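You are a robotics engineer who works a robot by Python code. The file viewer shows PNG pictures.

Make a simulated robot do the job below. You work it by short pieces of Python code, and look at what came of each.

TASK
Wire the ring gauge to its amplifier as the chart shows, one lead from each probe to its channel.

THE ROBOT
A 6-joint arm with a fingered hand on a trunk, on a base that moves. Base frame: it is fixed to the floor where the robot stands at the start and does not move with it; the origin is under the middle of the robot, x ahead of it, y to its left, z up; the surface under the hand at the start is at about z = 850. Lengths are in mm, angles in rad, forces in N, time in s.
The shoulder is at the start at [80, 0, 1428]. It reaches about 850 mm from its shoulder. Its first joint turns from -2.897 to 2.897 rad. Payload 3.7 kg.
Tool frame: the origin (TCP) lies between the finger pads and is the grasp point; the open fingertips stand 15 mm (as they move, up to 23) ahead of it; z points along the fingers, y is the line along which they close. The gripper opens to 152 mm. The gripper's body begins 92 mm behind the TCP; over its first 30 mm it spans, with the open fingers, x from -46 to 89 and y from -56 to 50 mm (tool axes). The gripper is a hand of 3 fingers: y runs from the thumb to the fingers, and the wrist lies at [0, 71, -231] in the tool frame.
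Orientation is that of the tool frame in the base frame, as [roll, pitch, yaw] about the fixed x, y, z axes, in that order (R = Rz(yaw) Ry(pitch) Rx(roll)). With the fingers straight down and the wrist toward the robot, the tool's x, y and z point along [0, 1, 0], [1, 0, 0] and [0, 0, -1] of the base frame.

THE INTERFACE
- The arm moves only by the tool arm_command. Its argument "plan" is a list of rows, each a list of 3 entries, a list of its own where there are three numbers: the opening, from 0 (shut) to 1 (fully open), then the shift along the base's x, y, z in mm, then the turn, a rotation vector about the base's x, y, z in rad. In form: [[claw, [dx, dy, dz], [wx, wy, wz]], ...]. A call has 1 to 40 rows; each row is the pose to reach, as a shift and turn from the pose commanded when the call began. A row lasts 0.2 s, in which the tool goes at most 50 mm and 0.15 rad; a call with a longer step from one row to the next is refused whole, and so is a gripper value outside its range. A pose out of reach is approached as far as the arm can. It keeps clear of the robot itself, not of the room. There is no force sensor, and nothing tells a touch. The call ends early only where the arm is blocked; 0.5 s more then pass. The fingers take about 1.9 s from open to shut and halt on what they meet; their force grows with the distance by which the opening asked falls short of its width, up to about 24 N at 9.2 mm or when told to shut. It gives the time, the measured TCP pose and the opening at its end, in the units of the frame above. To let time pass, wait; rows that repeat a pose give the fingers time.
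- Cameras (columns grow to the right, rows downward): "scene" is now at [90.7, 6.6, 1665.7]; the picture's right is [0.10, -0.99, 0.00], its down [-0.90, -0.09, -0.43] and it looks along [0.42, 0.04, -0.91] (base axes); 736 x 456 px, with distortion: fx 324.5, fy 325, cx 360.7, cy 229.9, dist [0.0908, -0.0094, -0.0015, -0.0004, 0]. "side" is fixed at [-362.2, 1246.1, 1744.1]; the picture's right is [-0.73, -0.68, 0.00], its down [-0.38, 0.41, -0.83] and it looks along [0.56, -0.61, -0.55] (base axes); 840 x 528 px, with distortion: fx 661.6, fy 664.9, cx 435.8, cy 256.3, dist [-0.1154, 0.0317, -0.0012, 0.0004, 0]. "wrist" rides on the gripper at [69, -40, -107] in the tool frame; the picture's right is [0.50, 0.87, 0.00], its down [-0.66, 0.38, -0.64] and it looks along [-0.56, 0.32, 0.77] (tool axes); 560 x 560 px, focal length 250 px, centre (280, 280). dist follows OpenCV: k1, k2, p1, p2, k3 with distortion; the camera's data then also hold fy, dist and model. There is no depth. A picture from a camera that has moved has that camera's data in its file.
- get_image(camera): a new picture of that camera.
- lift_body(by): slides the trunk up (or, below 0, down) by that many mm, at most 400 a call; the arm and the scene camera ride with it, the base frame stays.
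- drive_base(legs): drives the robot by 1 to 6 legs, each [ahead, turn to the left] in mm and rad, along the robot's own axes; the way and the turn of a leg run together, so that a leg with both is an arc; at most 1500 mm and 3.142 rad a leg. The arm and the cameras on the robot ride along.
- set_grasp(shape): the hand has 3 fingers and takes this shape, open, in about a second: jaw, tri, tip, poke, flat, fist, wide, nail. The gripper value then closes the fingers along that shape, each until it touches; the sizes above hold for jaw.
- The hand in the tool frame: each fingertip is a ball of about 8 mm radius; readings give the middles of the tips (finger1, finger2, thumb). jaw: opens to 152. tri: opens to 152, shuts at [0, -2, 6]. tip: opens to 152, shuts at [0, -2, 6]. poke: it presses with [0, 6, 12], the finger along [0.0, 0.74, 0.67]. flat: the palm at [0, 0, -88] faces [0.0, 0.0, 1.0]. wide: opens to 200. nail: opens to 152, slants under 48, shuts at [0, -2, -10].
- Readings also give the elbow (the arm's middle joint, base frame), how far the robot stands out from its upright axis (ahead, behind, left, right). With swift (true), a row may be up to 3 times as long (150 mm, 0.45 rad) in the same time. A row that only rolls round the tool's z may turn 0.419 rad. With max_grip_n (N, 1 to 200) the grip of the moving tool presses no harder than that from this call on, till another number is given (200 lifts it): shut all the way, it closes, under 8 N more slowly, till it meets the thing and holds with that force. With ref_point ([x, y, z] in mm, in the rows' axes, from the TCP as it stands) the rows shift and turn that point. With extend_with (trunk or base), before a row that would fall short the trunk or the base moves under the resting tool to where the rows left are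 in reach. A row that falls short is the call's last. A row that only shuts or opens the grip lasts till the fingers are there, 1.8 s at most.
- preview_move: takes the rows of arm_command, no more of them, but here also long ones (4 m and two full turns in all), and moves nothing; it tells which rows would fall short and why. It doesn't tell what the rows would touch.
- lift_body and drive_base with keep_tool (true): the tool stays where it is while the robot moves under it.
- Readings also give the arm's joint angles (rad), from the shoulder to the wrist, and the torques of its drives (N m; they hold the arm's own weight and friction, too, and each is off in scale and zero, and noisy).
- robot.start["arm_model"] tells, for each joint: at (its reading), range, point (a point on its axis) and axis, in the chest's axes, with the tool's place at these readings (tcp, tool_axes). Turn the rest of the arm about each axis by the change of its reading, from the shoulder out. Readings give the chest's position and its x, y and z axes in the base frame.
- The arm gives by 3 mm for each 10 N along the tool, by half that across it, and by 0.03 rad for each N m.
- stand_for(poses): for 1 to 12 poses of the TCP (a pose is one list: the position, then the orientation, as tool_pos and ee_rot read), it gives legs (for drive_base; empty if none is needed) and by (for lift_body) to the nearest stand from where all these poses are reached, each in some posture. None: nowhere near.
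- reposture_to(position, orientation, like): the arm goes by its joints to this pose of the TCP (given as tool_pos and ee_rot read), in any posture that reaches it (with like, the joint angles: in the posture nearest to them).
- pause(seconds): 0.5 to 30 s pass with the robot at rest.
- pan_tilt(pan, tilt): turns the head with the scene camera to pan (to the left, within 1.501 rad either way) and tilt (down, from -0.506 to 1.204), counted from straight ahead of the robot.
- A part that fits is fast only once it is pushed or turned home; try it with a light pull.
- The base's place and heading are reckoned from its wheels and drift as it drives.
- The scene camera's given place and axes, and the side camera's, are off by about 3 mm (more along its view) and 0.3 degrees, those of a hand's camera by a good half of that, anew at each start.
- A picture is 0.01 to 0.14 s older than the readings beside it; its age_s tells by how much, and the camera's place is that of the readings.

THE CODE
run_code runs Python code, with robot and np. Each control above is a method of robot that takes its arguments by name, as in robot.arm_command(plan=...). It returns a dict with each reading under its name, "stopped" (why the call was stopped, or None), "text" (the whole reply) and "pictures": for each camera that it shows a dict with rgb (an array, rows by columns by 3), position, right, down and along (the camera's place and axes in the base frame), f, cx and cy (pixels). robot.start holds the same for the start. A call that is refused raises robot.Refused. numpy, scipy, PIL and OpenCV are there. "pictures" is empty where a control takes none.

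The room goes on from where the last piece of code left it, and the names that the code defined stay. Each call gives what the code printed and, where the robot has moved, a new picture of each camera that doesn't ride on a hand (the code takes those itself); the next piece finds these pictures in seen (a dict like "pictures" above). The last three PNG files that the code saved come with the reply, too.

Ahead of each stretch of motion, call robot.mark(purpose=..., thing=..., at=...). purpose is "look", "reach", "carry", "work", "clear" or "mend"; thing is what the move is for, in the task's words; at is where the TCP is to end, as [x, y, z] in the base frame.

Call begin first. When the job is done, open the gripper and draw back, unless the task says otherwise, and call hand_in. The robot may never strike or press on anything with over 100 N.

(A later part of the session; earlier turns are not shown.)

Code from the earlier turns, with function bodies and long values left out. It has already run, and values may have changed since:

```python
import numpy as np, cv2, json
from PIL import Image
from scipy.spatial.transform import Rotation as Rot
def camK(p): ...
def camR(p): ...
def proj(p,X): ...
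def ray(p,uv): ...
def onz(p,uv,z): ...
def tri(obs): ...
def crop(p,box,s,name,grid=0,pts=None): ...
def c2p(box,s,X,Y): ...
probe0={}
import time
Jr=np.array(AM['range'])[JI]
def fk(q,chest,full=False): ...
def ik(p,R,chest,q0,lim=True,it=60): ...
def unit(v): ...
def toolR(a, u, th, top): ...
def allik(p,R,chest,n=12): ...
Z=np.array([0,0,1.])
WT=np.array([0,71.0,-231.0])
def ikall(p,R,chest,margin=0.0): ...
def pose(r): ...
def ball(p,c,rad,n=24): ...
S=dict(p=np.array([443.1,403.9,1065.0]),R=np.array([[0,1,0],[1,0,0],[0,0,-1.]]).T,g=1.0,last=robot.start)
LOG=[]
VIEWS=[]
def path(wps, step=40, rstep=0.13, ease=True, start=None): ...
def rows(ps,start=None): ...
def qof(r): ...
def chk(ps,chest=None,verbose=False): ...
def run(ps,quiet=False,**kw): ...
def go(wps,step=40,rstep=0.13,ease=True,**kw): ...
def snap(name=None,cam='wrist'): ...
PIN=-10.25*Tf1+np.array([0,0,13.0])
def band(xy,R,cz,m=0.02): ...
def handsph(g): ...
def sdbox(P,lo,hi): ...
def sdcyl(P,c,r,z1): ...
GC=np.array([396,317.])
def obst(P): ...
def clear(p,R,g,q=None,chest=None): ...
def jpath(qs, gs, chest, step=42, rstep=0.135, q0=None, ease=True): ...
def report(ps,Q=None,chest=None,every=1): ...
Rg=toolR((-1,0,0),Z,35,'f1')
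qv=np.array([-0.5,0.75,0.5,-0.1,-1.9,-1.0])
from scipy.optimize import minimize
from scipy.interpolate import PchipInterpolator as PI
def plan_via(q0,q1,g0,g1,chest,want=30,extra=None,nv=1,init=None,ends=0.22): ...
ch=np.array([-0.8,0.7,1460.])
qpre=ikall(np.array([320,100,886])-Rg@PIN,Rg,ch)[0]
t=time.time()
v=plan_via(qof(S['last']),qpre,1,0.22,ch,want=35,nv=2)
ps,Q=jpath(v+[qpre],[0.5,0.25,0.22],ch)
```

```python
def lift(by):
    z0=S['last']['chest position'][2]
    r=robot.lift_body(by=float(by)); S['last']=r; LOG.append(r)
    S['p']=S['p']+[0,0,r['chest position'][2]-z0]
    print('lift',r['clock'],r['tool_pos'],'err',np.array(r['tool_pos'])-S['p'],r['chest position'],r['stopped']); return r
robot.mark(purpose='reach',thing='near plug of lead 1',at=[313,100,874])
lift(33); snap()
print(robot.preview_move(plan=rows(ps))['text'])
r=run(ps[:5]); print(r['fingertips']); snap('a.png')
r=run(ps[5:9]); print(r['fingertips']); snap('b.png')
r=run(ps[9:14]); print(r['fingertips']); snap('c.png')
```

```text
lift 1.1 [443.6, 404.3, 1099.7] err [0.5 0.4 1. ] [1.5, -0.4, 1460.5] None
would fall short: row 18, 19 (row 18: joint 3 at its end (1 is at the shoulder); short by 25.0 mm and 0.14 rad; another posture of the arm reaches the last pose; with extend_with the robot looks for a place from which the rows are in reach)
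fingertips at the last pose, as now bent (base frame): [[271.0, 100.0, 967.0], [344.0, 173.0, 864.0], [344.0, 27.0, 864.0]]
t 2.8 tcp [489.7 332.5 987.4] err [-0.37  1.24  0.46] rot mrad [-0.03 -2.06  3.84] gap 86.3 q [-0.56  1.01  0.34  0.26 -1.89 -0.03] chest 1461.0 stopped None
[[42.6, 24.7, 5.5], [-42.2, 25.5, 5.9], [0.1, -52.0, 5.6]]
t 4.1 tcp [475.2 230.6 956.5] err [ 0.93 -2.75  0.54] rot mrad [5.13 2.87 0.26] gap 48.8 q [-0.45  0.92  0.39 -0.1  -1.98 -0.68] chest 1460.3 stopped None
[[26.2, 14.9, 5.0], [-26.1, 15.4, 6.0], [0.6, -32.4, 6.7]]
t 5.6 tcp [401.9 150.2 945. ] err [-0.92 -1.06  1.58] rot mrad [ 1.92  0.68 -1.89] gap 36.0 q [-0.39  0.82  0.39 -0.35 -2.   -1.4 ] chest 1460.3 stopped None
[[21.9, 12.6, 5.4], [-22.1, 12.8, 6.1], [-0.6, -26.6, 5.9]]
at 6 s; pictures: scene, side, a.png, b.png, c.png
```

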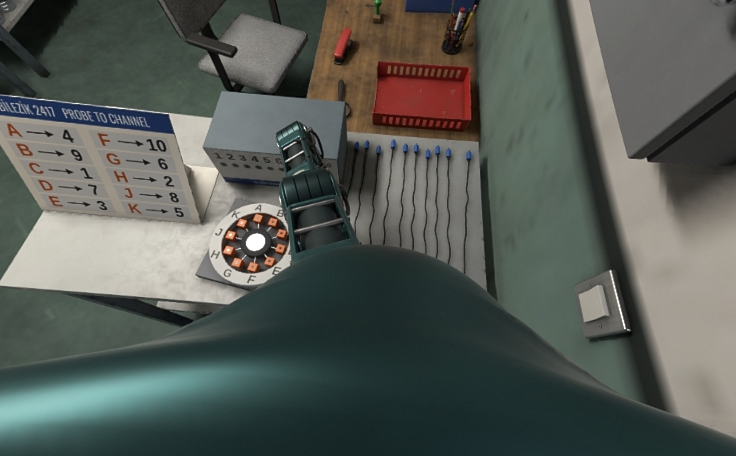

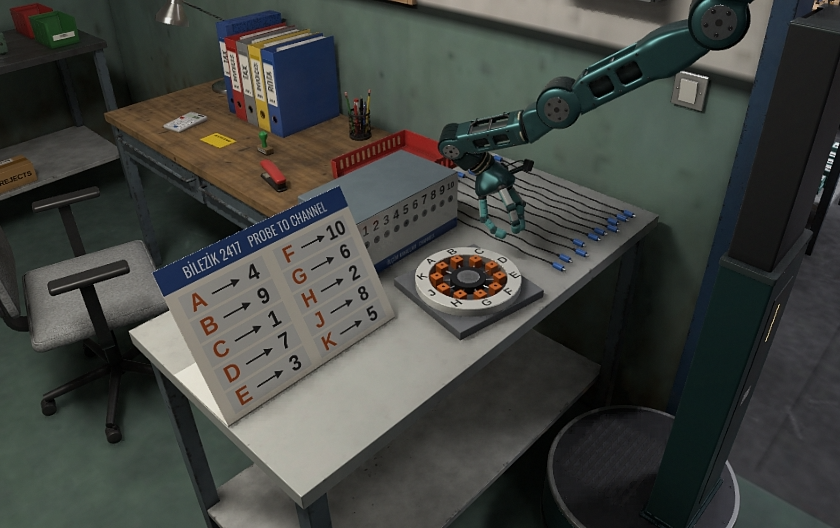

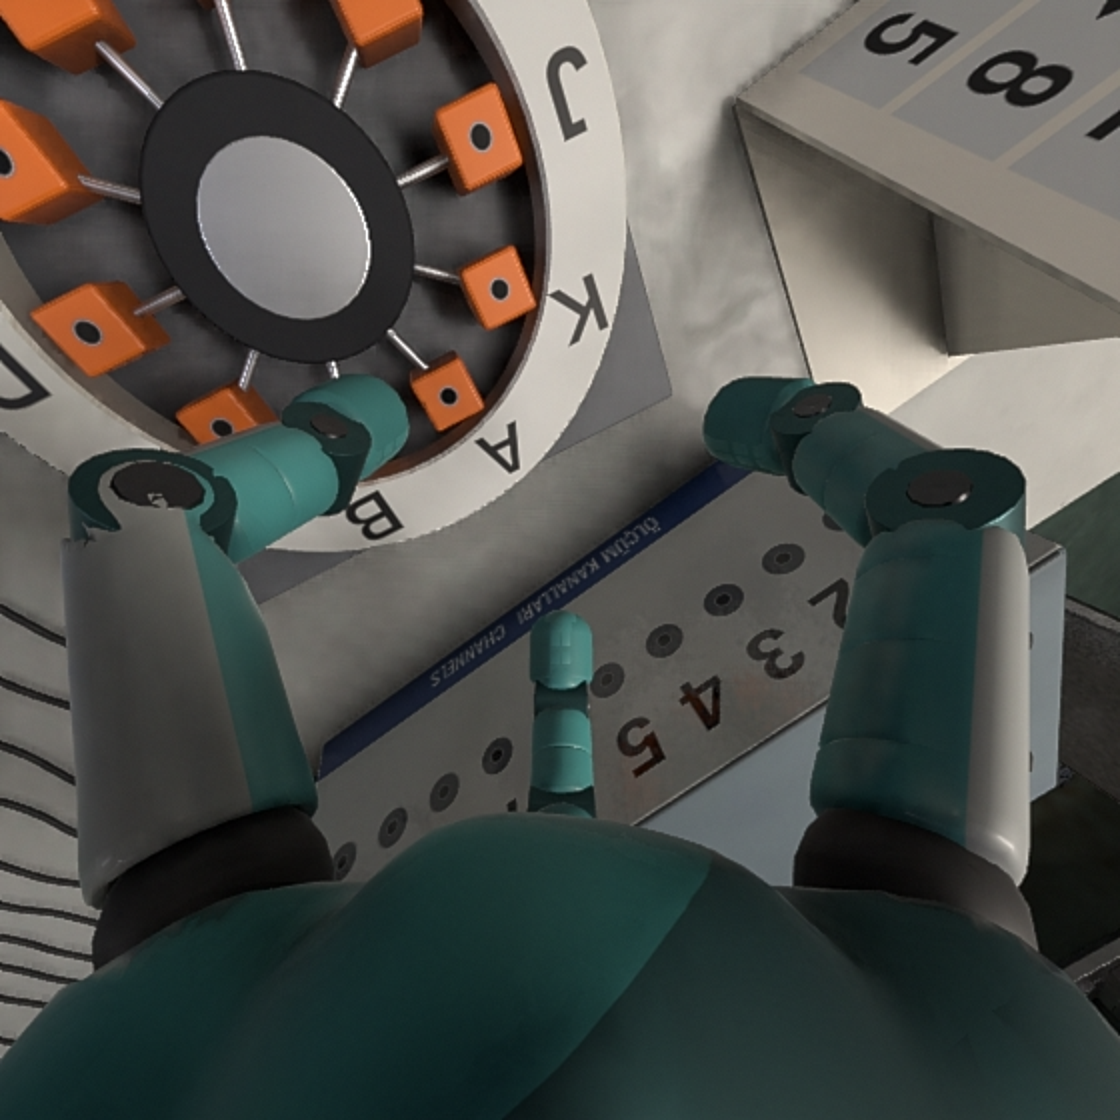

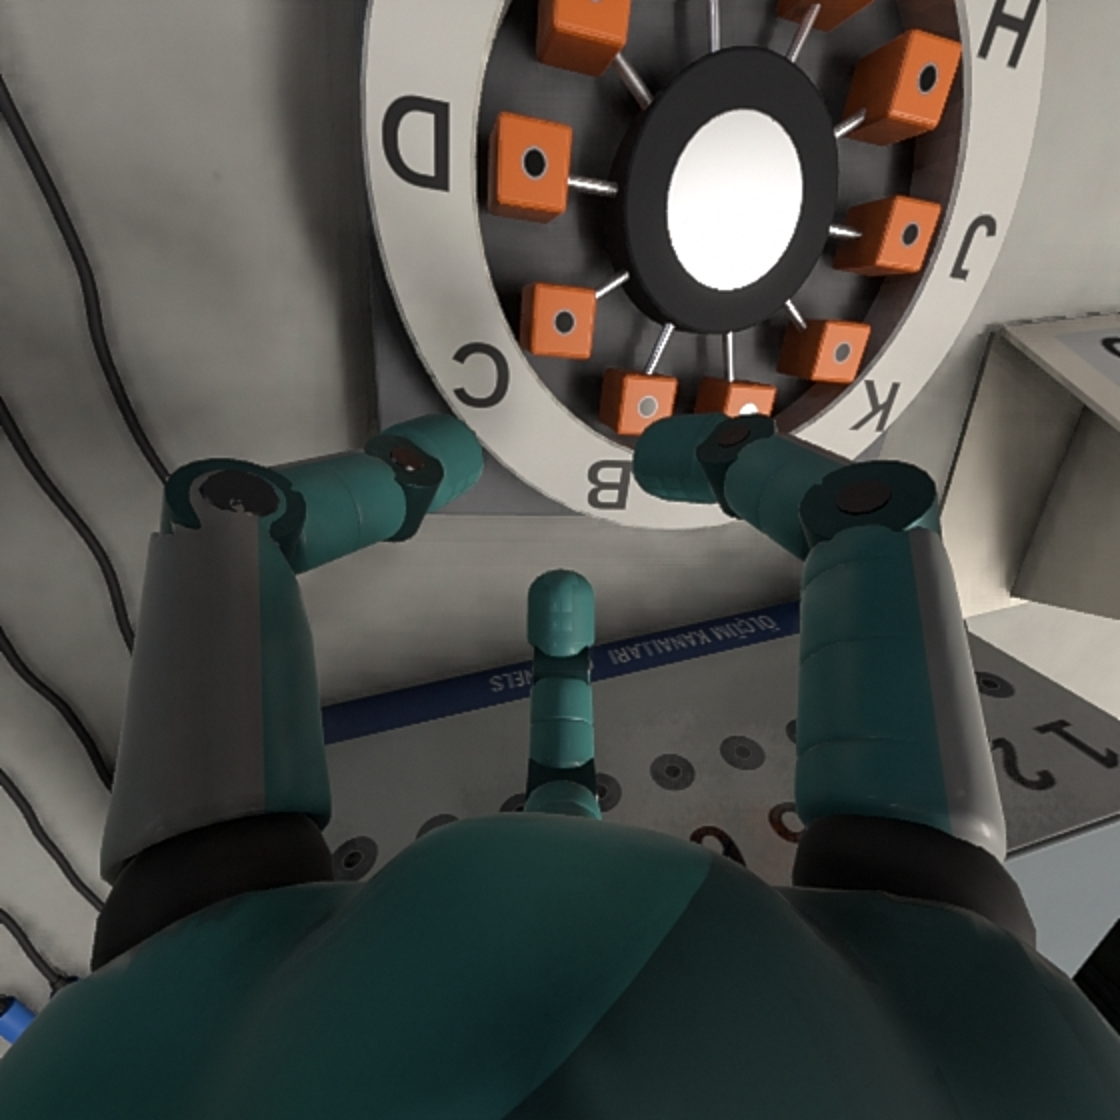

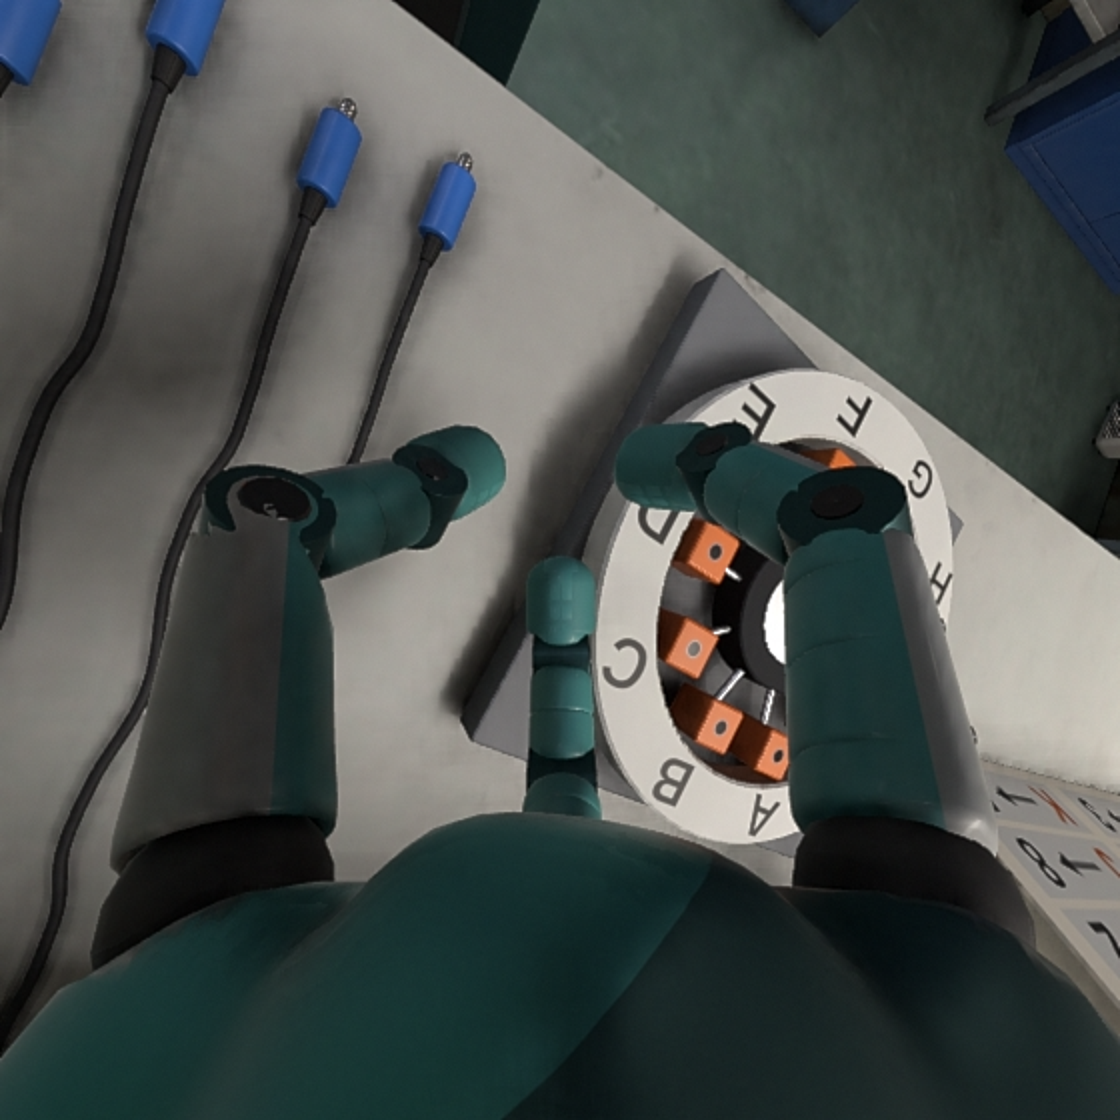

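```python
from scipy.ndimage import map_coordinates, gaussian_filter, gaussian_filter1d, label
from scipy.optimize import least_squares
def sample(p,X,img):
    uv=proj(p,X.reshape(-1,3)); 
    return map_coordinates(img,[uv[:,1],uv[:,0]],order=1,mode='constant',cval=np.nan).reshape(X.shape[:-1])
def rectify(p,c,e1,e2,half,res):
    g=np.arange(-half,half+1e-6,res); X=c+g[None,:,None]*e1+g[:,None,None]*e2
    return np.nan_to_num(np.stack([sample(p,X,p['rgb'][:,:,i].astype(float)) for i in range(3)],-1)).astype(np.uint8)
def feat(p,kind):
    a=p['rgb'].astype(float)
    if kind=='probe': return (a[:,:,0]-a[:,:,2])/(a.sum(2)+30)*2.0
    return np.log(a.mean(2)+10)
def findcircle(p,c,e1,e2,rad,kind,search=5.0,band=1.2):
    F=feat(p,kind); an=np.linspace(0,2*np.pi,48,endpoint=False); D=np.cos(an)[:,None]*e1+np.sin(an)[:,None]*e2
    c=np.array(c,float)
    if search>0:
        g=np.arange(-search,search+1e-6,0.5); C=c+g[None,:,None]*e1+g[:,None,None]*e2
        o=sample(p,C[:,:,None,:]+D[::2]*(rad+1.0),F)-sample(p,C[:,:,None,:]+D[::2]*(rad-1.0),F)
        sc=np.nan_to_num(np.sort(o,-1)[...,3:12].mean(-1),nan=-9); i=np.unravel_index(sc.argmax(),sc.shape); c=C[i]
    for it in range(3):
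        rr=np.arange(rad-band-0.5,rad+band+0.5,0.05); V=sample(p,c+rr[None,:,None]*D[:,None,:],F)
        if np.isnan(V).any(): return None
        G=gaussian_filter1d(V,5,axis=1,order=1,mode='nearest')/0.05; G=np.maximum(G,0)**3
        w=G.sum(1); re=(G*rr).sum(1)/(w+1e-12); st=G.max(1)**(1/3); ok=st>0.35*np.median(st)
        A=np.c_[np.cos(an),np.sin(an),np.ones(48)]
        for _ in range(3):
            x=np.linalg.lstsq(A[ok],re[ok],rcond=None)[0]; res=re-A@x; ok=ok&(np.abs(res)<max(0.25,2.5*res[ok].std()))
        c=c+x[0]*e1+x[1]*e2
    return dict(c=c,uv=proj(p,c)[0],r=x[2],rms=res[ok].std(),n=int(ok.sum()),st=float(np.median(st)))
X_,Y_=np.eye(3)[0],np.eye(3)[1]
chan={k:np.array([599.,431.5-31.3*(k-1),945.]) for k in range(1,11)}
probe={k:np.r_[v[:2],900.] for k,v in probe0.items()}
tiles=[]
for vi,p in enumerate(VIEWS):
    row=[]
    for k in probe: row.append(rectify(p,probe[k],X_,Y_,16,0.25))
    tiles.append(np.hstack(row))
Image.fromarray(np.vstack(tiles)).save('a.png')
tiles=[]
for vi,p in enumerate(VIEWS):
    tiles.append(np.hstack([rectify(p,chan[k],-Y_,-Z,16,0.25) for k in chan]))
Image.fromarray(np.vstack(tiles)).save('b.png')
crop(VIEWS[-1],(60,0,260,160),7,'c.png',20)
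```

```text
at 6 s; pictures: a.png, b.png, c.png
```

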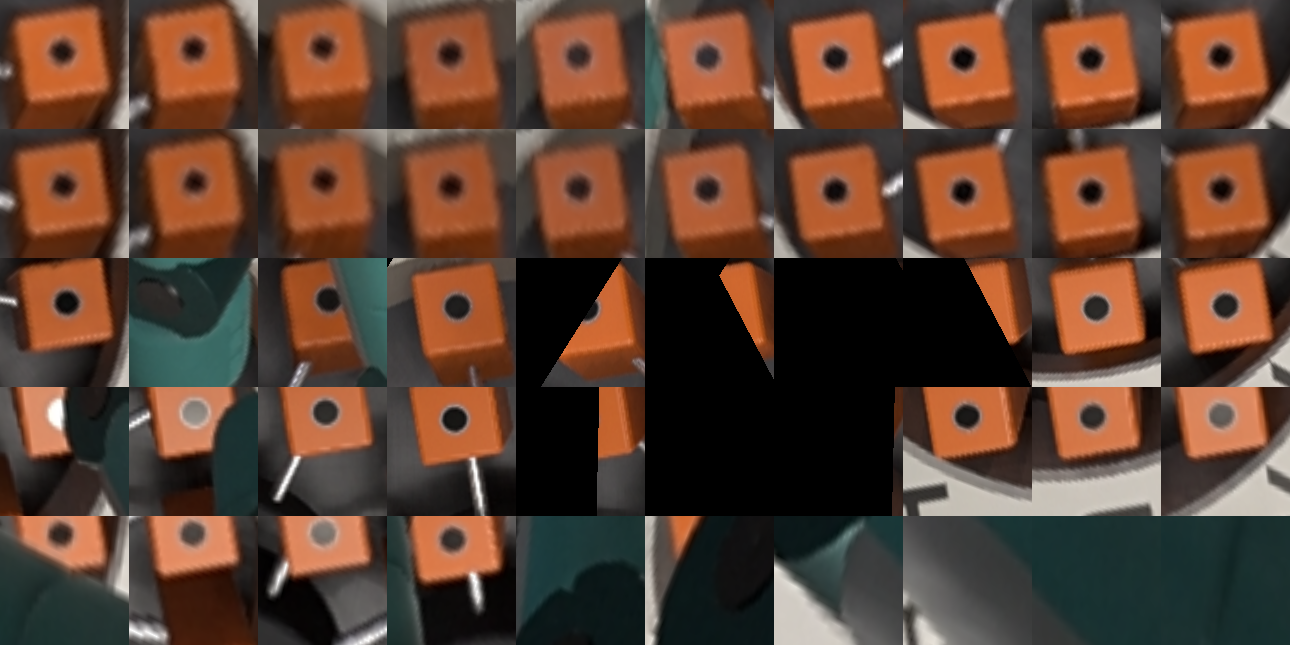

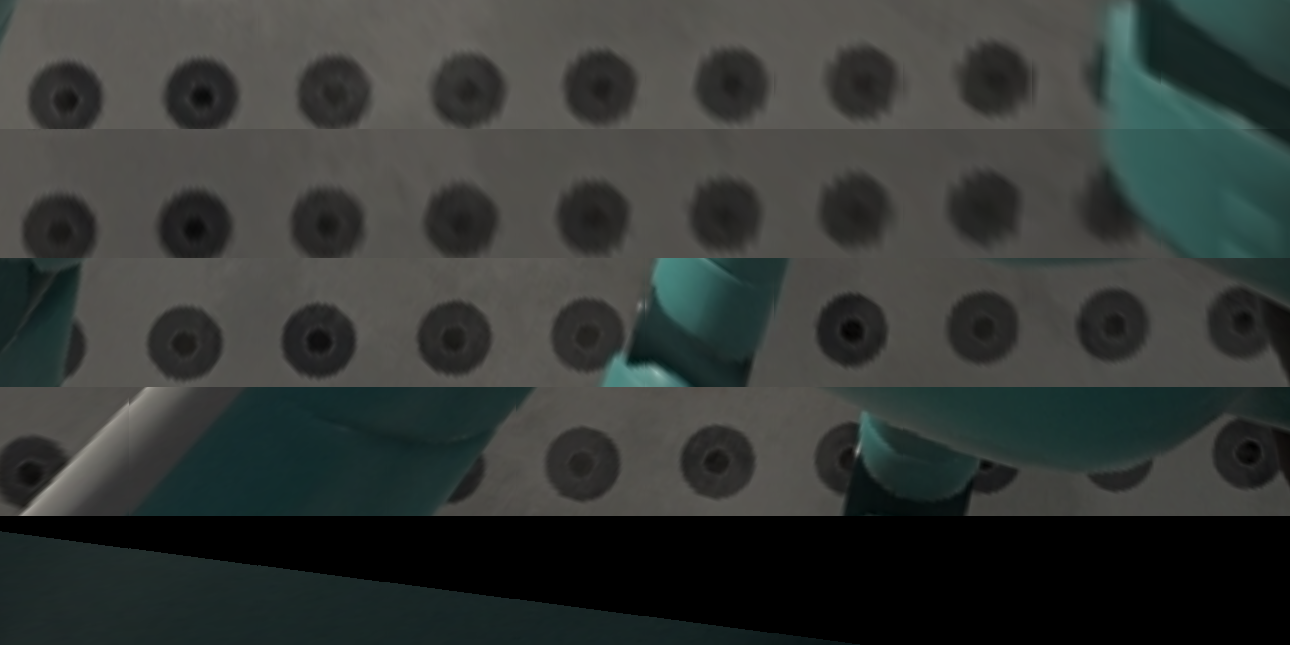

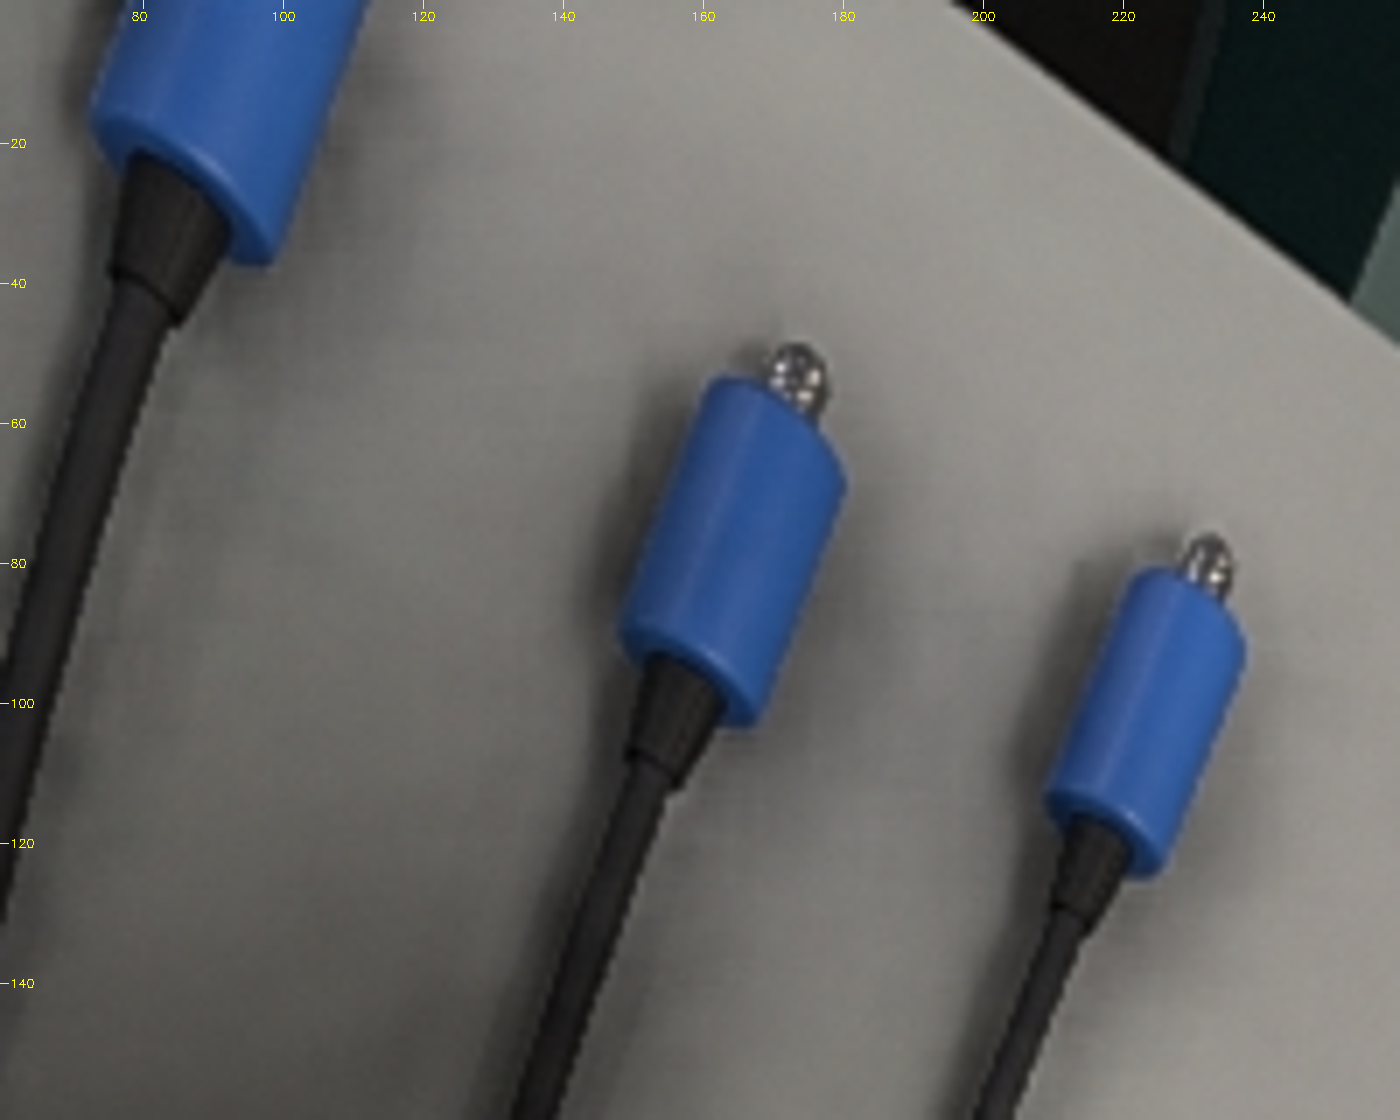

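```python
vis={0:('ABCDEFGHJK',[1,2,3,4,5,6,7,8]),1:('ABCDEFGHJK',[1,2,3,4,5,6,7,8]),2:('ADJK',[2,3,4,7,8,9]),3:('BCDHJK',[5,6]),4:('ABCD',[])}
OBS=[]
for vi,(pk,ck) in vis.items():
    p=VIEWS[vi]
    for k in pk:
        c=probe[k]+[0,-{0:2.5,1:2.5,2:4,3:9,4:11}[vi],0]
        d=findcircle(p,c,X_,Y_,3.7,'probe',4); OBS.append((vi,k,d['uv'])); print(vi,k,d['c'],'r %.2f rms %.2f n %d'%(d['r'],d['rms'],d['n']))
    for k in ck:
        d=findcircle(p,chan[k]+[0,-(k-1),-4],-Y_,-Z,9,'amp',7); OBS.append((vi,k,d['uv'])); print(vi,k,d['c'],'r %.2f rms %.2f n %d'%(d['r'],d['rms'],d['n']))
def camtool(p):
    t,R=pose(p['r']); return R.T@(p['position']-t), camR(p)@R
for p in VIEWS: 
    c,Rc=camtool(p); print(c,Rc.ravel()*100,p['age_s'])
```

```text
0 A [463.52 324.9  900.  ] r 4.47 rms 0.09 n 47
0 B [456.3  282.95 900.  ] r 4.48 rms 0.13 n 48
0 C [425.74 253.44 900.  ] r 4.55 rms 0.11 n 48
0 D [383.14 248.06 900.  ] r 4.09 rms 0.33 n 41
0 E [345.84 265.52 900.  ] r 3.69 rms 0.44 n 48
0 F [327.56 304.55 900.  ] r 3.88 rms 0.10 n 44
0 G [334.69 347.08 900.  ] r 4.17 rms 0.10 n 48
0 H [365.32 376.72 900.  ] r 4.23 rms 0.12 n 48
0 J [407.31 382.78 900.  ] r 4.29 rms 0.09 n 48
0 K [444.88 363.11 900.  ] r 4.38 rms 0.09 n 48
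0 1 [599.   431.25 936.35] r 9.11 rms 0.15 n 48
0 2 [599.   398.26 937.12] r 9.03 rms 0.14 n 48
0 3 [599.   366.   937.81] r 9.07 rms 0.21 n 48
0 4 [599.   333.35 938.43] r 9.10 rms 0.20 n 47
0 5 [599.   301.36 939.2 ] r 9.06 rms 0.21 n 47
0 6 [599.   269.37 939.87] r 9.03 rms 0.21 n 48
0 7 [599.   237.79 940.52] r 8.86 rms 0.25 n 48
0 8 [599.   205.66 941.12] r 8.89 rms 0.25 n 48
1 A [463.95 326.11 900.  ] r 4.41 rms 0.14 n 48
1 B [456.82 284.01 900.  ] r 4.49 rms 0.13 n 48
1 C [424.56 257.4  900.  ] r 3.12 rms 0.72 n 47
1 D [385.55 249.57 900.  ] r 3.58 rms 0.76 n 43
1 E [346.92 269.47 900.  ] r 3.66 rms 0.53 n 48
1 F [327.78 307.51 900.  ] r 3.63 rms 0.49 n 48
1 G [334.85 348.05 900.  ] r 4.32 rms 0.09 n 48
1 H [365.42 377.74 900.  ] r 4.33 rms 0.09 n 48
1 J [407.41 383.9  900.  ] r 4.39 rms 0.08 n 48
1 K [445.03 364.06 900.  ] r 4.50 rms 0.09 n 46
1 1 [599.   432.79 935.6 ] r 9.09 rms 0.17 n 48
1 2 [599.   399.77 936.52] r 8.98 rms 0.17 n 47
1 3 [599.   367.73 937.29] r 9.03 rms 0.22 n 48
1 4 [599.   335.23 938.04] r 9.06 rms 0.21 n 48
1 5 [599.   303.14 938.98] r 8.99 rms 0.21 n 47
1 6 [599.   270.93 939.58] r 8.90 rms 0.22 n 47
1 7 [599.   239.68 940.71] r 8.90 rms 0.27 n 48
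1 8 [599.   208.08 941.52] r 8.94 rms 0.28 n 48
2 A [464.59 323.12 900.  ] r 4.03 rms 0.06 n 48
2 D [385.5 245.8 900. ] r 3.92 rms 0.07 n 48
2 J [408.72 380.66 900.  ] r 3.92 rms 0.04 n 48
2 K [446.03 361.01 900.  ] r 3.97 rms 0.04 n 48
2 2 [599.   402.31 939.78] r 9.18 rms 0.10 n 45
2 3 [599.   369.81 940.42] r 9.17 rms 0.13 n 48
2 4 [599.   336.83 941.1 ] r 9.15 rms 0.13 n 47
2 7 [599.   240.35 943.1 ] r 8.86 rms 0.15 n 48
2 8 [599.   208.51 943.72] r 8.92 rms 0.16 n 48
2 9 [599.   177.03 944.3 ] r 8.89 rms 0.16 n 48
3 B [456.61 277.15 900.  ] r 4.01 rms 0.05 n 48
3 C [426.5  247.78 900.  ] r 3.98 rms 0.03 n 48
3 D [384.83 241.7  900.  ] r 3.95 rms 0.04 n 48
3 H [366.28 369.47 900.  ] r 3.92 rms 0.09 n 48
3 J [407.78 375.64 900.  ] r 3.96 rms 0.10 n 48
3 K [445.02 356.17 900.  ] r 3.97 rms 0.05 n 48
3 5 [599.   305.73 941.84] r 9.24 rms 0.10 n 47
3 6 [599.   272.91 942.37] r 9.16 rms 0.11 n 48
4 A [463.18 314.71 900.  ] r 3.42 rms 0.60 n 48
4 B [456.1  275.55 900.  ] r 4.03 rms 0.07 n 47
4 C [425.94 245.69 900.  ] r 4.03 rms 0.06 n 48
4 D [384.41 239.34 900.  ] r 4.06 rms 0.05 n 48
[  68.82  -40.35 -107.24] [ 49.87  86.68   0.11 -66.18  38.15 -64.53 -55.98  32.11  76.39] 0.033
[  70.02  -40.45 -105.54] [ 50.    86.6    0.21 -66.12  38.32 -64.49 -55.93  32.11  76.42] 0.016
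[  68.57  -39.12 -107.9 ] [ 49.86  86.68   0.2  -66.35  38.31 -64.26 -55.78  31.91  76.62] 0.019
[  69.58  -41.2  -106.82] [ 49.99  86.61   0.   -66.08  38.14 -64.65 -55.99  32.32  76.29] 0.022
[  67.57  -39.49 -106.82] [ 50.04  86.58  -0.05 -66.31  38.28 -64.32 -55.67  32.22  76.57] 0.025
at 6 s; pictures: none, as the robot has not moved
```

```python
OBS=[o for o in OBS if not(isinstance(o[1],str) and (o[0]<2 or (o[0]==4 and o[1]=='A')))]
for vi in (0,1):
    for k in probe:
        c=probe[k]+[-0.5,-2.8+vi,0]
        d=findcircle(VIEWS[vi],c,X_,Y_,4.3,'probe',0,band=1.5); OBS.append((vi,k,d['uv'])); print(vi,k,d['c'],'r %.2f rms %.2f n %d'%(d['r'],d['rms'],d['n']))
for i in range(3):
    p=robot.get_image(camera='wrist'); print(p['text'] if i==0 else '',p['pictures']['wrist']['position'],p['pictures']['wrist']['along']*100,VIEWS[-1]['position'])
PK='ABCDEFGHJK'
def corr(p,he,dv=np.zeros(6)):
    R=camR(p); q=dict(p)
    Rn=Rot.from_rotvec(he[3:6]*1e-3).as_matrix()@R; pos=p['position']+R.T@he[:3]+dv[:3]
    Rn=Rn@Rot.from_rotvec(dv[3:]*1e-3).as_matrix().T
    q.update(position=pos,right=Rn[0],down=Rn[1],along=Rn[2]); 
    if len(he)>6: q['f']=250.0*(1+he[6]*1e-3); q['cx']=280+he[7]; q['cy']=280+he[8]
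    return q
def unpackM(x):
    pr={k:np.array([x[2*i],x[2*i+1],x[20]]) for i,k in enumerate(PK)}
    d=np.array([np.sin(x[24]*1e-3),-np.cos(x[24]*1e-3),0])
    cn={k:x[21:24]+d*x[25]*(k-5.5) for k in range(1,11)}
    return pr,cn
def BA(xM,he,sp=0.6,sr=1.5):
    vs=sorted({o[0] for o in OBS}); 
    def res(x):
        pr,cn=unpackM(x[:26]); he=x[26:35]; out=[he[:3]/1.7,he[3:6]/3.0,[he[6]/0.5],(he[7:9]+0.5)/0.3]
        for j,vi in enumerate(vs):
            dv=x[35+6*j:41+6*j]; q=corr(VIEWS[vi],he,dv); oo=[o for o in OBS if o[0]==vi]
            X=[pr[o[1]] if isinstance(o[1],str) else cn[o[1]] for o in oo]
            out+=[((proj(q,X)-np.array([o[2] for o in oo]))/0.15).ravel(),dv[:3]/sp,dv[3:]/sr]
        return np.concatenate(out)
    r=least_squares(res,np.r_[xM,he,np.zeros(6*len(vs))],loss='soft_l1',f_scale=2)
    C=np.linalg.inv(r.jac.T@r.jac); sd=np.sqrt(np.diag(C))
    print('cost',r.cost,len(r.fun),'he',r.x[26:35],'sd',sd[26:35]); print('model',r.x[20:26],sd[20:26])
    for j,vi in enumerate(vs): print(vi,r.x[35+6*j:41+6*j])
    return r.x[:26],r.x[26:35],r
xM=np.r_[np.array([probe[k][:2] for k in PK]).ravel(),897,599,290,942,0,32]
xM,HE,rr=BA(xM,np.r_[np.zeros(7),-0.5,-0.5])
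probe,chan=unpackM(xM)
c=np.mean(list(probe.values()),0); print(c)
for k in PK: d=probe[k]-c; print(k,probe[k],np.hypot(*d[:2]).round(2),np.degrees(np.arctan2(d[1],d[0])).round(2))
print(chan)
```

```text
0 A [463.53 324.91 900.  ] r 4.70 rms 0.07 n 46
0 B [456.28 283.07 900.  ] r 4.73 rms 0.17 n 48
0 C [425.81 253.45 900.  ] r 4.78 rms 0.13 n 48
0 D [383.76 247.16 900.  ] r 4.81 rms 0.17 n 48
0 E [346.42 266.85 900.  ] r 4.54 rms 0.14 n 48
0 F [327.61 305.01 900.  ] r 4.22 rms 0.09 n 48
0 G [334.8  347.08 900.  ] r 4.31 rms 0.11 n 48
0 H [365.33 376.72 900.  ] r 4.30 rms 0.14 n 48
0 J [407.33 382.79 900.  ] r 4.38 rms 0.09 n 48
0 K [444.88 363.08 900.  ] r 4.52 rms 0.09 n 48
1 A [463.9  326.09 900.  ] r 4.68 rms 0.10 n 47
1 B [456.71 284.09 900.  ] r 4.75 rms 0.13 n 48
1 C [426.13 254.4  900.  ] r 4.88 rms 0.15 n 48
1 D [383.95 248.15 900.  ] r 4.96 rms 0.16 n 48
1 E [346.39 267.71 900.  ] r 4.72 rms 0.11 n 45
1 F [327.59 306.02 900.  ] r 4.56 rms 0.12 n 48
1 G [334.87 348.02 900.  ] r 4.45 rms 0.12 n 48
1 H [365.42 377.73 900.  ] r 4.43 rms 0.11 n 48
1 J [407.43 383.9  900.  ] r 4.51 rms 0.08 n 48
1 K [445.07 364.11 900.  ] r 4.66 rms 0.10 n 48
taken [ 411.7   98.  1066.3] [ -1.07  41.33 -91.05] [ 411.7   98.  1066.3]
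 [ 411.7   98.  1066.3] [ -1.07  41.33 -91.05] [ 411.7   98.  1066.3]
 [ 411.7   98.  1066.3] [ -1.07  41.33 -91.05] [ 411.7   98.  1066.3]
cost 14.267898243618152 153 he [-0.44  0.84  0.08 -1.16 -0.91 -4.   -0.06 -0.52 -0.46] sd [1.06 1.18 1.11 1.61 1.83 2.47 0.49 0.26 0.25]
model [895.65 597.29 288.19 944.23  16.55  32.  ] [1.71 0.78 0.67 1.65 2.97 0.11]
0 [ 0.14  0.53  0.25 -0.06 -0.24  1.08]
1 [ 0.   -0.63  0.06 -0.85 -0.26 -0.26]
2 [-0.39 -0.21 -0.02 -0.04  0.22  0.21]
3 [ 0.17  0.53 -0.3   0.52  0.74 -0.06]
4 [ 0.06 -0.2   0.01 -0.63  0.68 -1.1 ]
[396.81 312.51 895.65]
A [466.03 322.4  895.65] 69.92 8.13
B [458.65 279.88 895.65] 69.91 -27.82
C [427.6  249.73 895.65] 69.92 -63.88
D [384.8  243.58 895.65] 69.97 -99.88
E [346.69 263.69 895.65] 69.97 -135.76
F [327.58 302.59 895.65] 69.94 -171.85
G [334.94 345.26 895.65] 70.01 152.11
H [366.01 375.29 895.65] 69.93 116.13
J [408.8  381.44 895.65] 69.96 80.14
K [447.05 361.22 895.65] 69.97 44.12
{1: array([594.91, 432.19, 944.23]), 2: array([595.44, 400.19, 944.23]), 3: array([595.97, 368.19, 944.23]), 4: array([596.5 , 336.19, 944.23]), 5: array([597.03, 304.19, 944.23]), 6: array([597.56, 272.19, 944.23]), 7: array([598.09, 240.19, 944.23]), 8: array([598.61, 208.19, 944.23]), 9: array([599.14, 176.19, 944.23]), 10: array([599.67, 144.19, 944.23])}
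at 6 s; pictures: none, as the robot has not moved
```

```python
from scipy.spatial import ConvexHull
def perp(a):
    e1=unit(np.cross(a,[0.01,0.02,1]) if abs(a[2])<0.9 else np.cross(a,[1,0.01,0.02])); return e1,np.cross(a,e1)
AN=np.linspace(0,2*np.pi,72,endpoint=False)
def plugpts(c,a,Rr,L,ch=0.7):
    e1,e2=perp(a); D=np.cos(AN)[:,None]*e1+np.sin(AN)[:,None]*e2
    return np.vstack([c+a*s+D*r for s,r in [(-L/2,Rr-ch),(-L/2+ch,Rr),(L/2-ch,Rr),(L/2,Rr-ch)]])
def pproj(p,X):
    if 'dist' in p: return proj(p,X)
    Xc=(np.atleast_2d(X)-p['position'])@np.array([p['right'],p['down'],p['along']]).T
    return Xc[:,:2]/Xc[:,2:]*p['f']+[p['cx'],p['cy']]
def outline(p,c,a,Rr,L,sp=1.5):
    uv=pproj(p,plugpts(c,a,Rr,L)); h=uv[ConvexHull(uv).vertices]; h=np.vstack([h,h[:1]])
    d=np.r_[0,np.cumsum(np.linalg.norm(np.diff(h,axis=0),axis=1))]; s=np.arange(0,d[-1],sp)
    f=lambda s:np.c_[np.interp(s%d[-1],d,h[:,0]),np.interp(s%d[-1],d,h[:,1])]
    P=f(s); T=f(s+0.7)-f(s-0.7); N=np.c_[T[:,1],-T[:,0]]; N/=np.linalg.norm(N,axis=1)[:,None]
    return P,N
def edges(p,P,N,w=5,tealok=False):
    im=p['rgb'].astype(float); t=np.arange(-w-3,w+3.01,0.2); X=P[:,None,:]+t[None,:,None]*N[:,None,:]
    C=np.stack([map_coordinates(im[:,:,i],[X[...,1],X[...,0]],order=1,mode='nearest') for i in range(3)],-1)
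    B=C[...,2]-C[...,1]; E=[];NN=[]
    for i in range(len(P)):
        g=-gaussian_filter1d(B[i],4,order=1); j=15+np.argmax(g[15:-15])
        ci=C[i,j-15:j-9].mean(0); co=C[i,j+9:j+15].mean(0)
        bi=ci[2]-ci[1]; bo=co[2]-co[1]
        if bi<15 or bi-bo<15 or bo>0.3*bi or ci[2]<1.6*ci[0]: continue
        teal=co[1]>1.25*co[0]+3
        if teal and not tealok: continue
        if co.mean()<0.45*ci.mean() and not teal and co.max()<60: continue   # black cord
        # position: half way between inner and outer colour
        dcol=ci-co; f=(C[i]-co)@dcol/(dcol@dcol); fb=(B[i]-bo)/(bi-bo)
        k=np.arange(j-9,j+10); e=t[k[0]]-0.1+0.2*np.clip(0.5*(f[k]+fb[k]),-0.1,1.1).sum()
        E.append(P[i]+N[i]*e); NN.append(N[i])
    return np.array(E).reshape(-1,2),np.array(NN).reshape(-1,2)
def sil_res(p,c,a,Rr,L,E):
    uv=pproj(p,plugpts(c,a,Rr,L)); eq=ConvexHull(uv).equations
    return (E@eq[:,:2].T+eq[:,2]).max(1)
def hd2a(h,el=0): return np.array([np.cos(h)*np.cos(el),np.sin(h)*np.cos(el),np.sin(el)])
def fitplug(views,x0,model,prior,iters=4,w0=6,sig=0.3,keep=None,tealok=False):
    # model(x)->(c,a,R,L)
    x=np.array(x0,float)
    for it in range(iters):
        Es=[]
        for p in views:
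            P,N=outline(p,*model(x)); E,_=edges(p,P,N,w0 if it==0 else (3 if it==1 else 2),tealok)
            if keep is not None: E=E[keep(p,E)]
            Es.append(E)
        def res(x): return np.concatenate([sil_res(p,*model(x),E)/sig for p,E in zip(views,Es)]+[prior(x)])
        r=least_squares(res,x,loss='cauchy' if it>0 else 'soft_l1',f_scale=1.5,diff_step=None,x_scale='jac'); x=r.x
    n=sum(map(len,Es)); sd=np.sqrt(np.diag(np.linalg.pinv(r.jac.T@r.jac)))
    return x,Es,dict(n=n,mad=float(np.median(np.abs(r.fun[:n]))*sig),sd=sd)
V=corr(VIEWS[4],HE,rr.x[35+24:41+24])
for uv in [(224,100),(164,78)]:
    c=onz(V,uv,857)[0]
    x,Es,info=fitplug([V],[c[0],c[1],np.pi,7,26],lambda x:(np.array([x[0],x[1],850+x[3]]),hd2a(x[2]),x[3],x[4]),lambda x:np.zeros(1))
    print(x,np.degrees(x[2]),info)
P,N=outline(V,np.array([x[0],x[1],850+x[3]]),hd2a(x[2]),x[3],x[4],3)
cc=np.array([x[0],x[1],850+x[3]]); 
crop(V,(130,35,260,145),10,'a.png',20,np.vstack([P,proj(V,[cc+hd2a(x[2])*(x[4]/2+s) for s in (0,4,6,8,10,-x[4]-8)])]))
```

```text
[296.3   99.09   3.1    6.81  26.33] 177.8927845760585 {'n': 68, 'mad': 0.05179127214546498, 'sd': array([0.07, 0.03, 0.  , 0.03, 0.16])}
[304.01  58.19   3.13   6.75  26.34] 179.2390481750851 {'n': 78, 'mad': 0.06483256204960242, 'sd': array([0.06, 0.03, 0.  , 0.02, 0.12])}
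at 6 s; pictures: a.png
```

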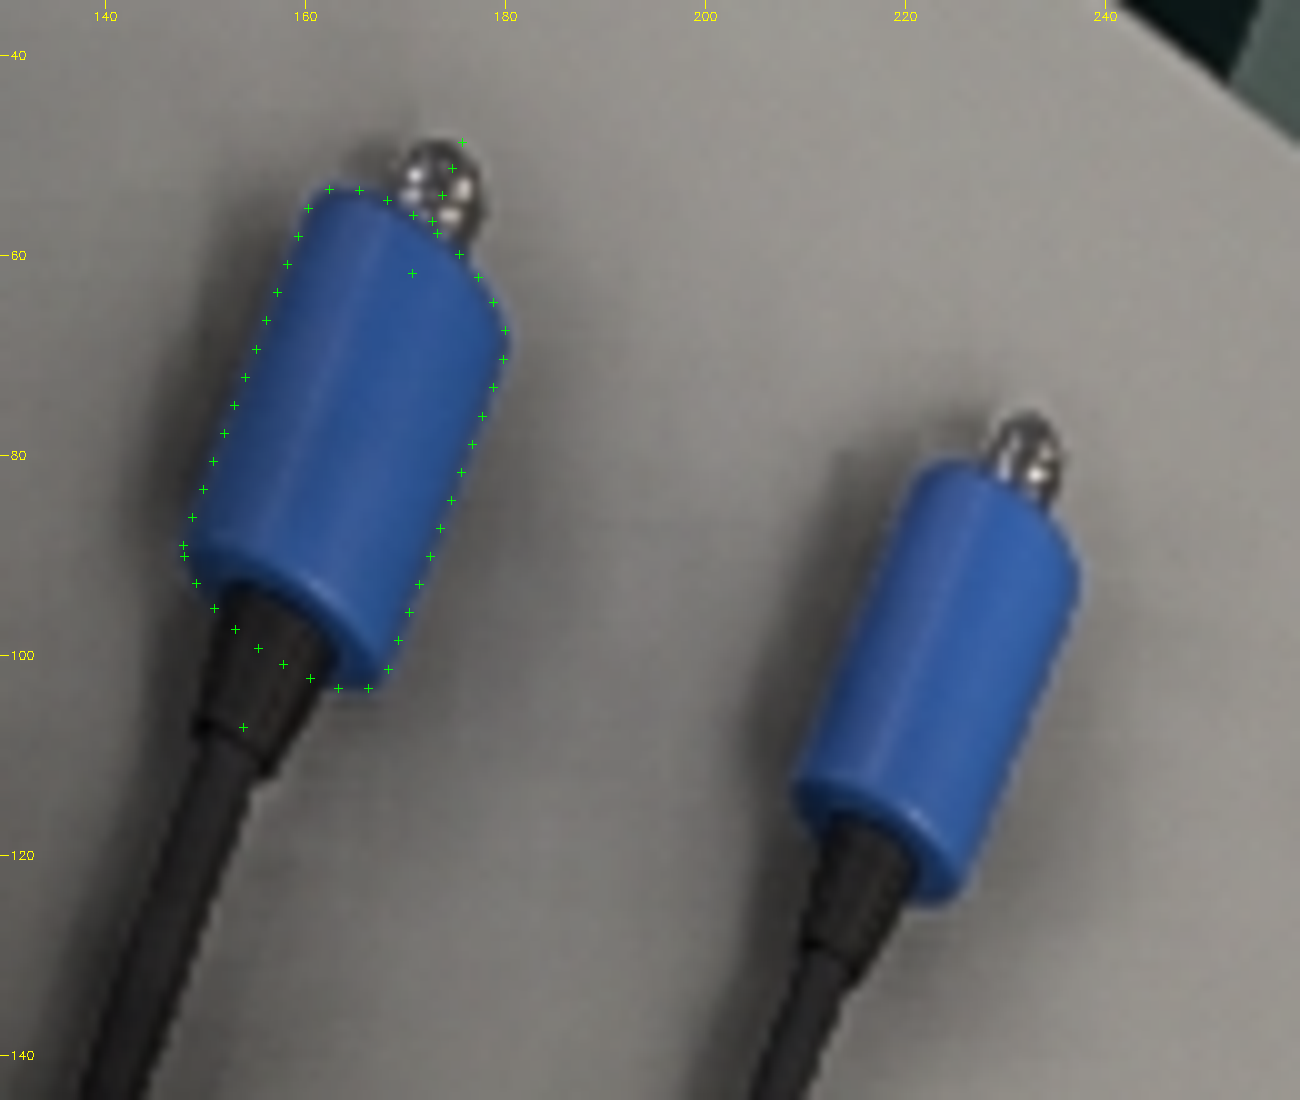

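```python
CT=np.mean([camtool(p)[0] for p in VIEWS],0); CR=Rot.from_matrix([camtool(p)[1] for p in VIEWS]).mean().as_matrix()
print(CT,CR)
CT=np.array([69,-40,-107.]); 
def toolcam(p,he=None):
    q=dict(rgb=p['rgb'],position=CT,right=CR[0],down=CR[1],along=CR[2],f=250.,cx=280,cy=280); return corr(q,HE if he is None else he)
tiles=[]
for vi in (2,3,4):
    q=toolcam(VIEWS[vi]); tips=np.array(VIEWS[vi]['r']['fingertips'])
    pts=np.vstack([ball(q,t,8) for t in tips])
    tiles.append(crop(q,(120,170,440,350),4,'a.png',0,pts))
Image.fromarray(np.vstack(tiles[:1]+tiles[2:])).save('a.png')
sd=seen['side']; p,R=pose(S['last'])
crop(sd,(430,130,560,250),9,'b.png',10,np.vstack([ball(sd,p+R@t,8,12) for t in tips]))
```

```text
[  68.91  -40.12 -106.86] [[ 0.5   0.87  0.  ]
 [-0.66  0.38 -0.64]
 [-0.56  0.32  0.76]]
at 6 s; pictures: a.png, b.png
```

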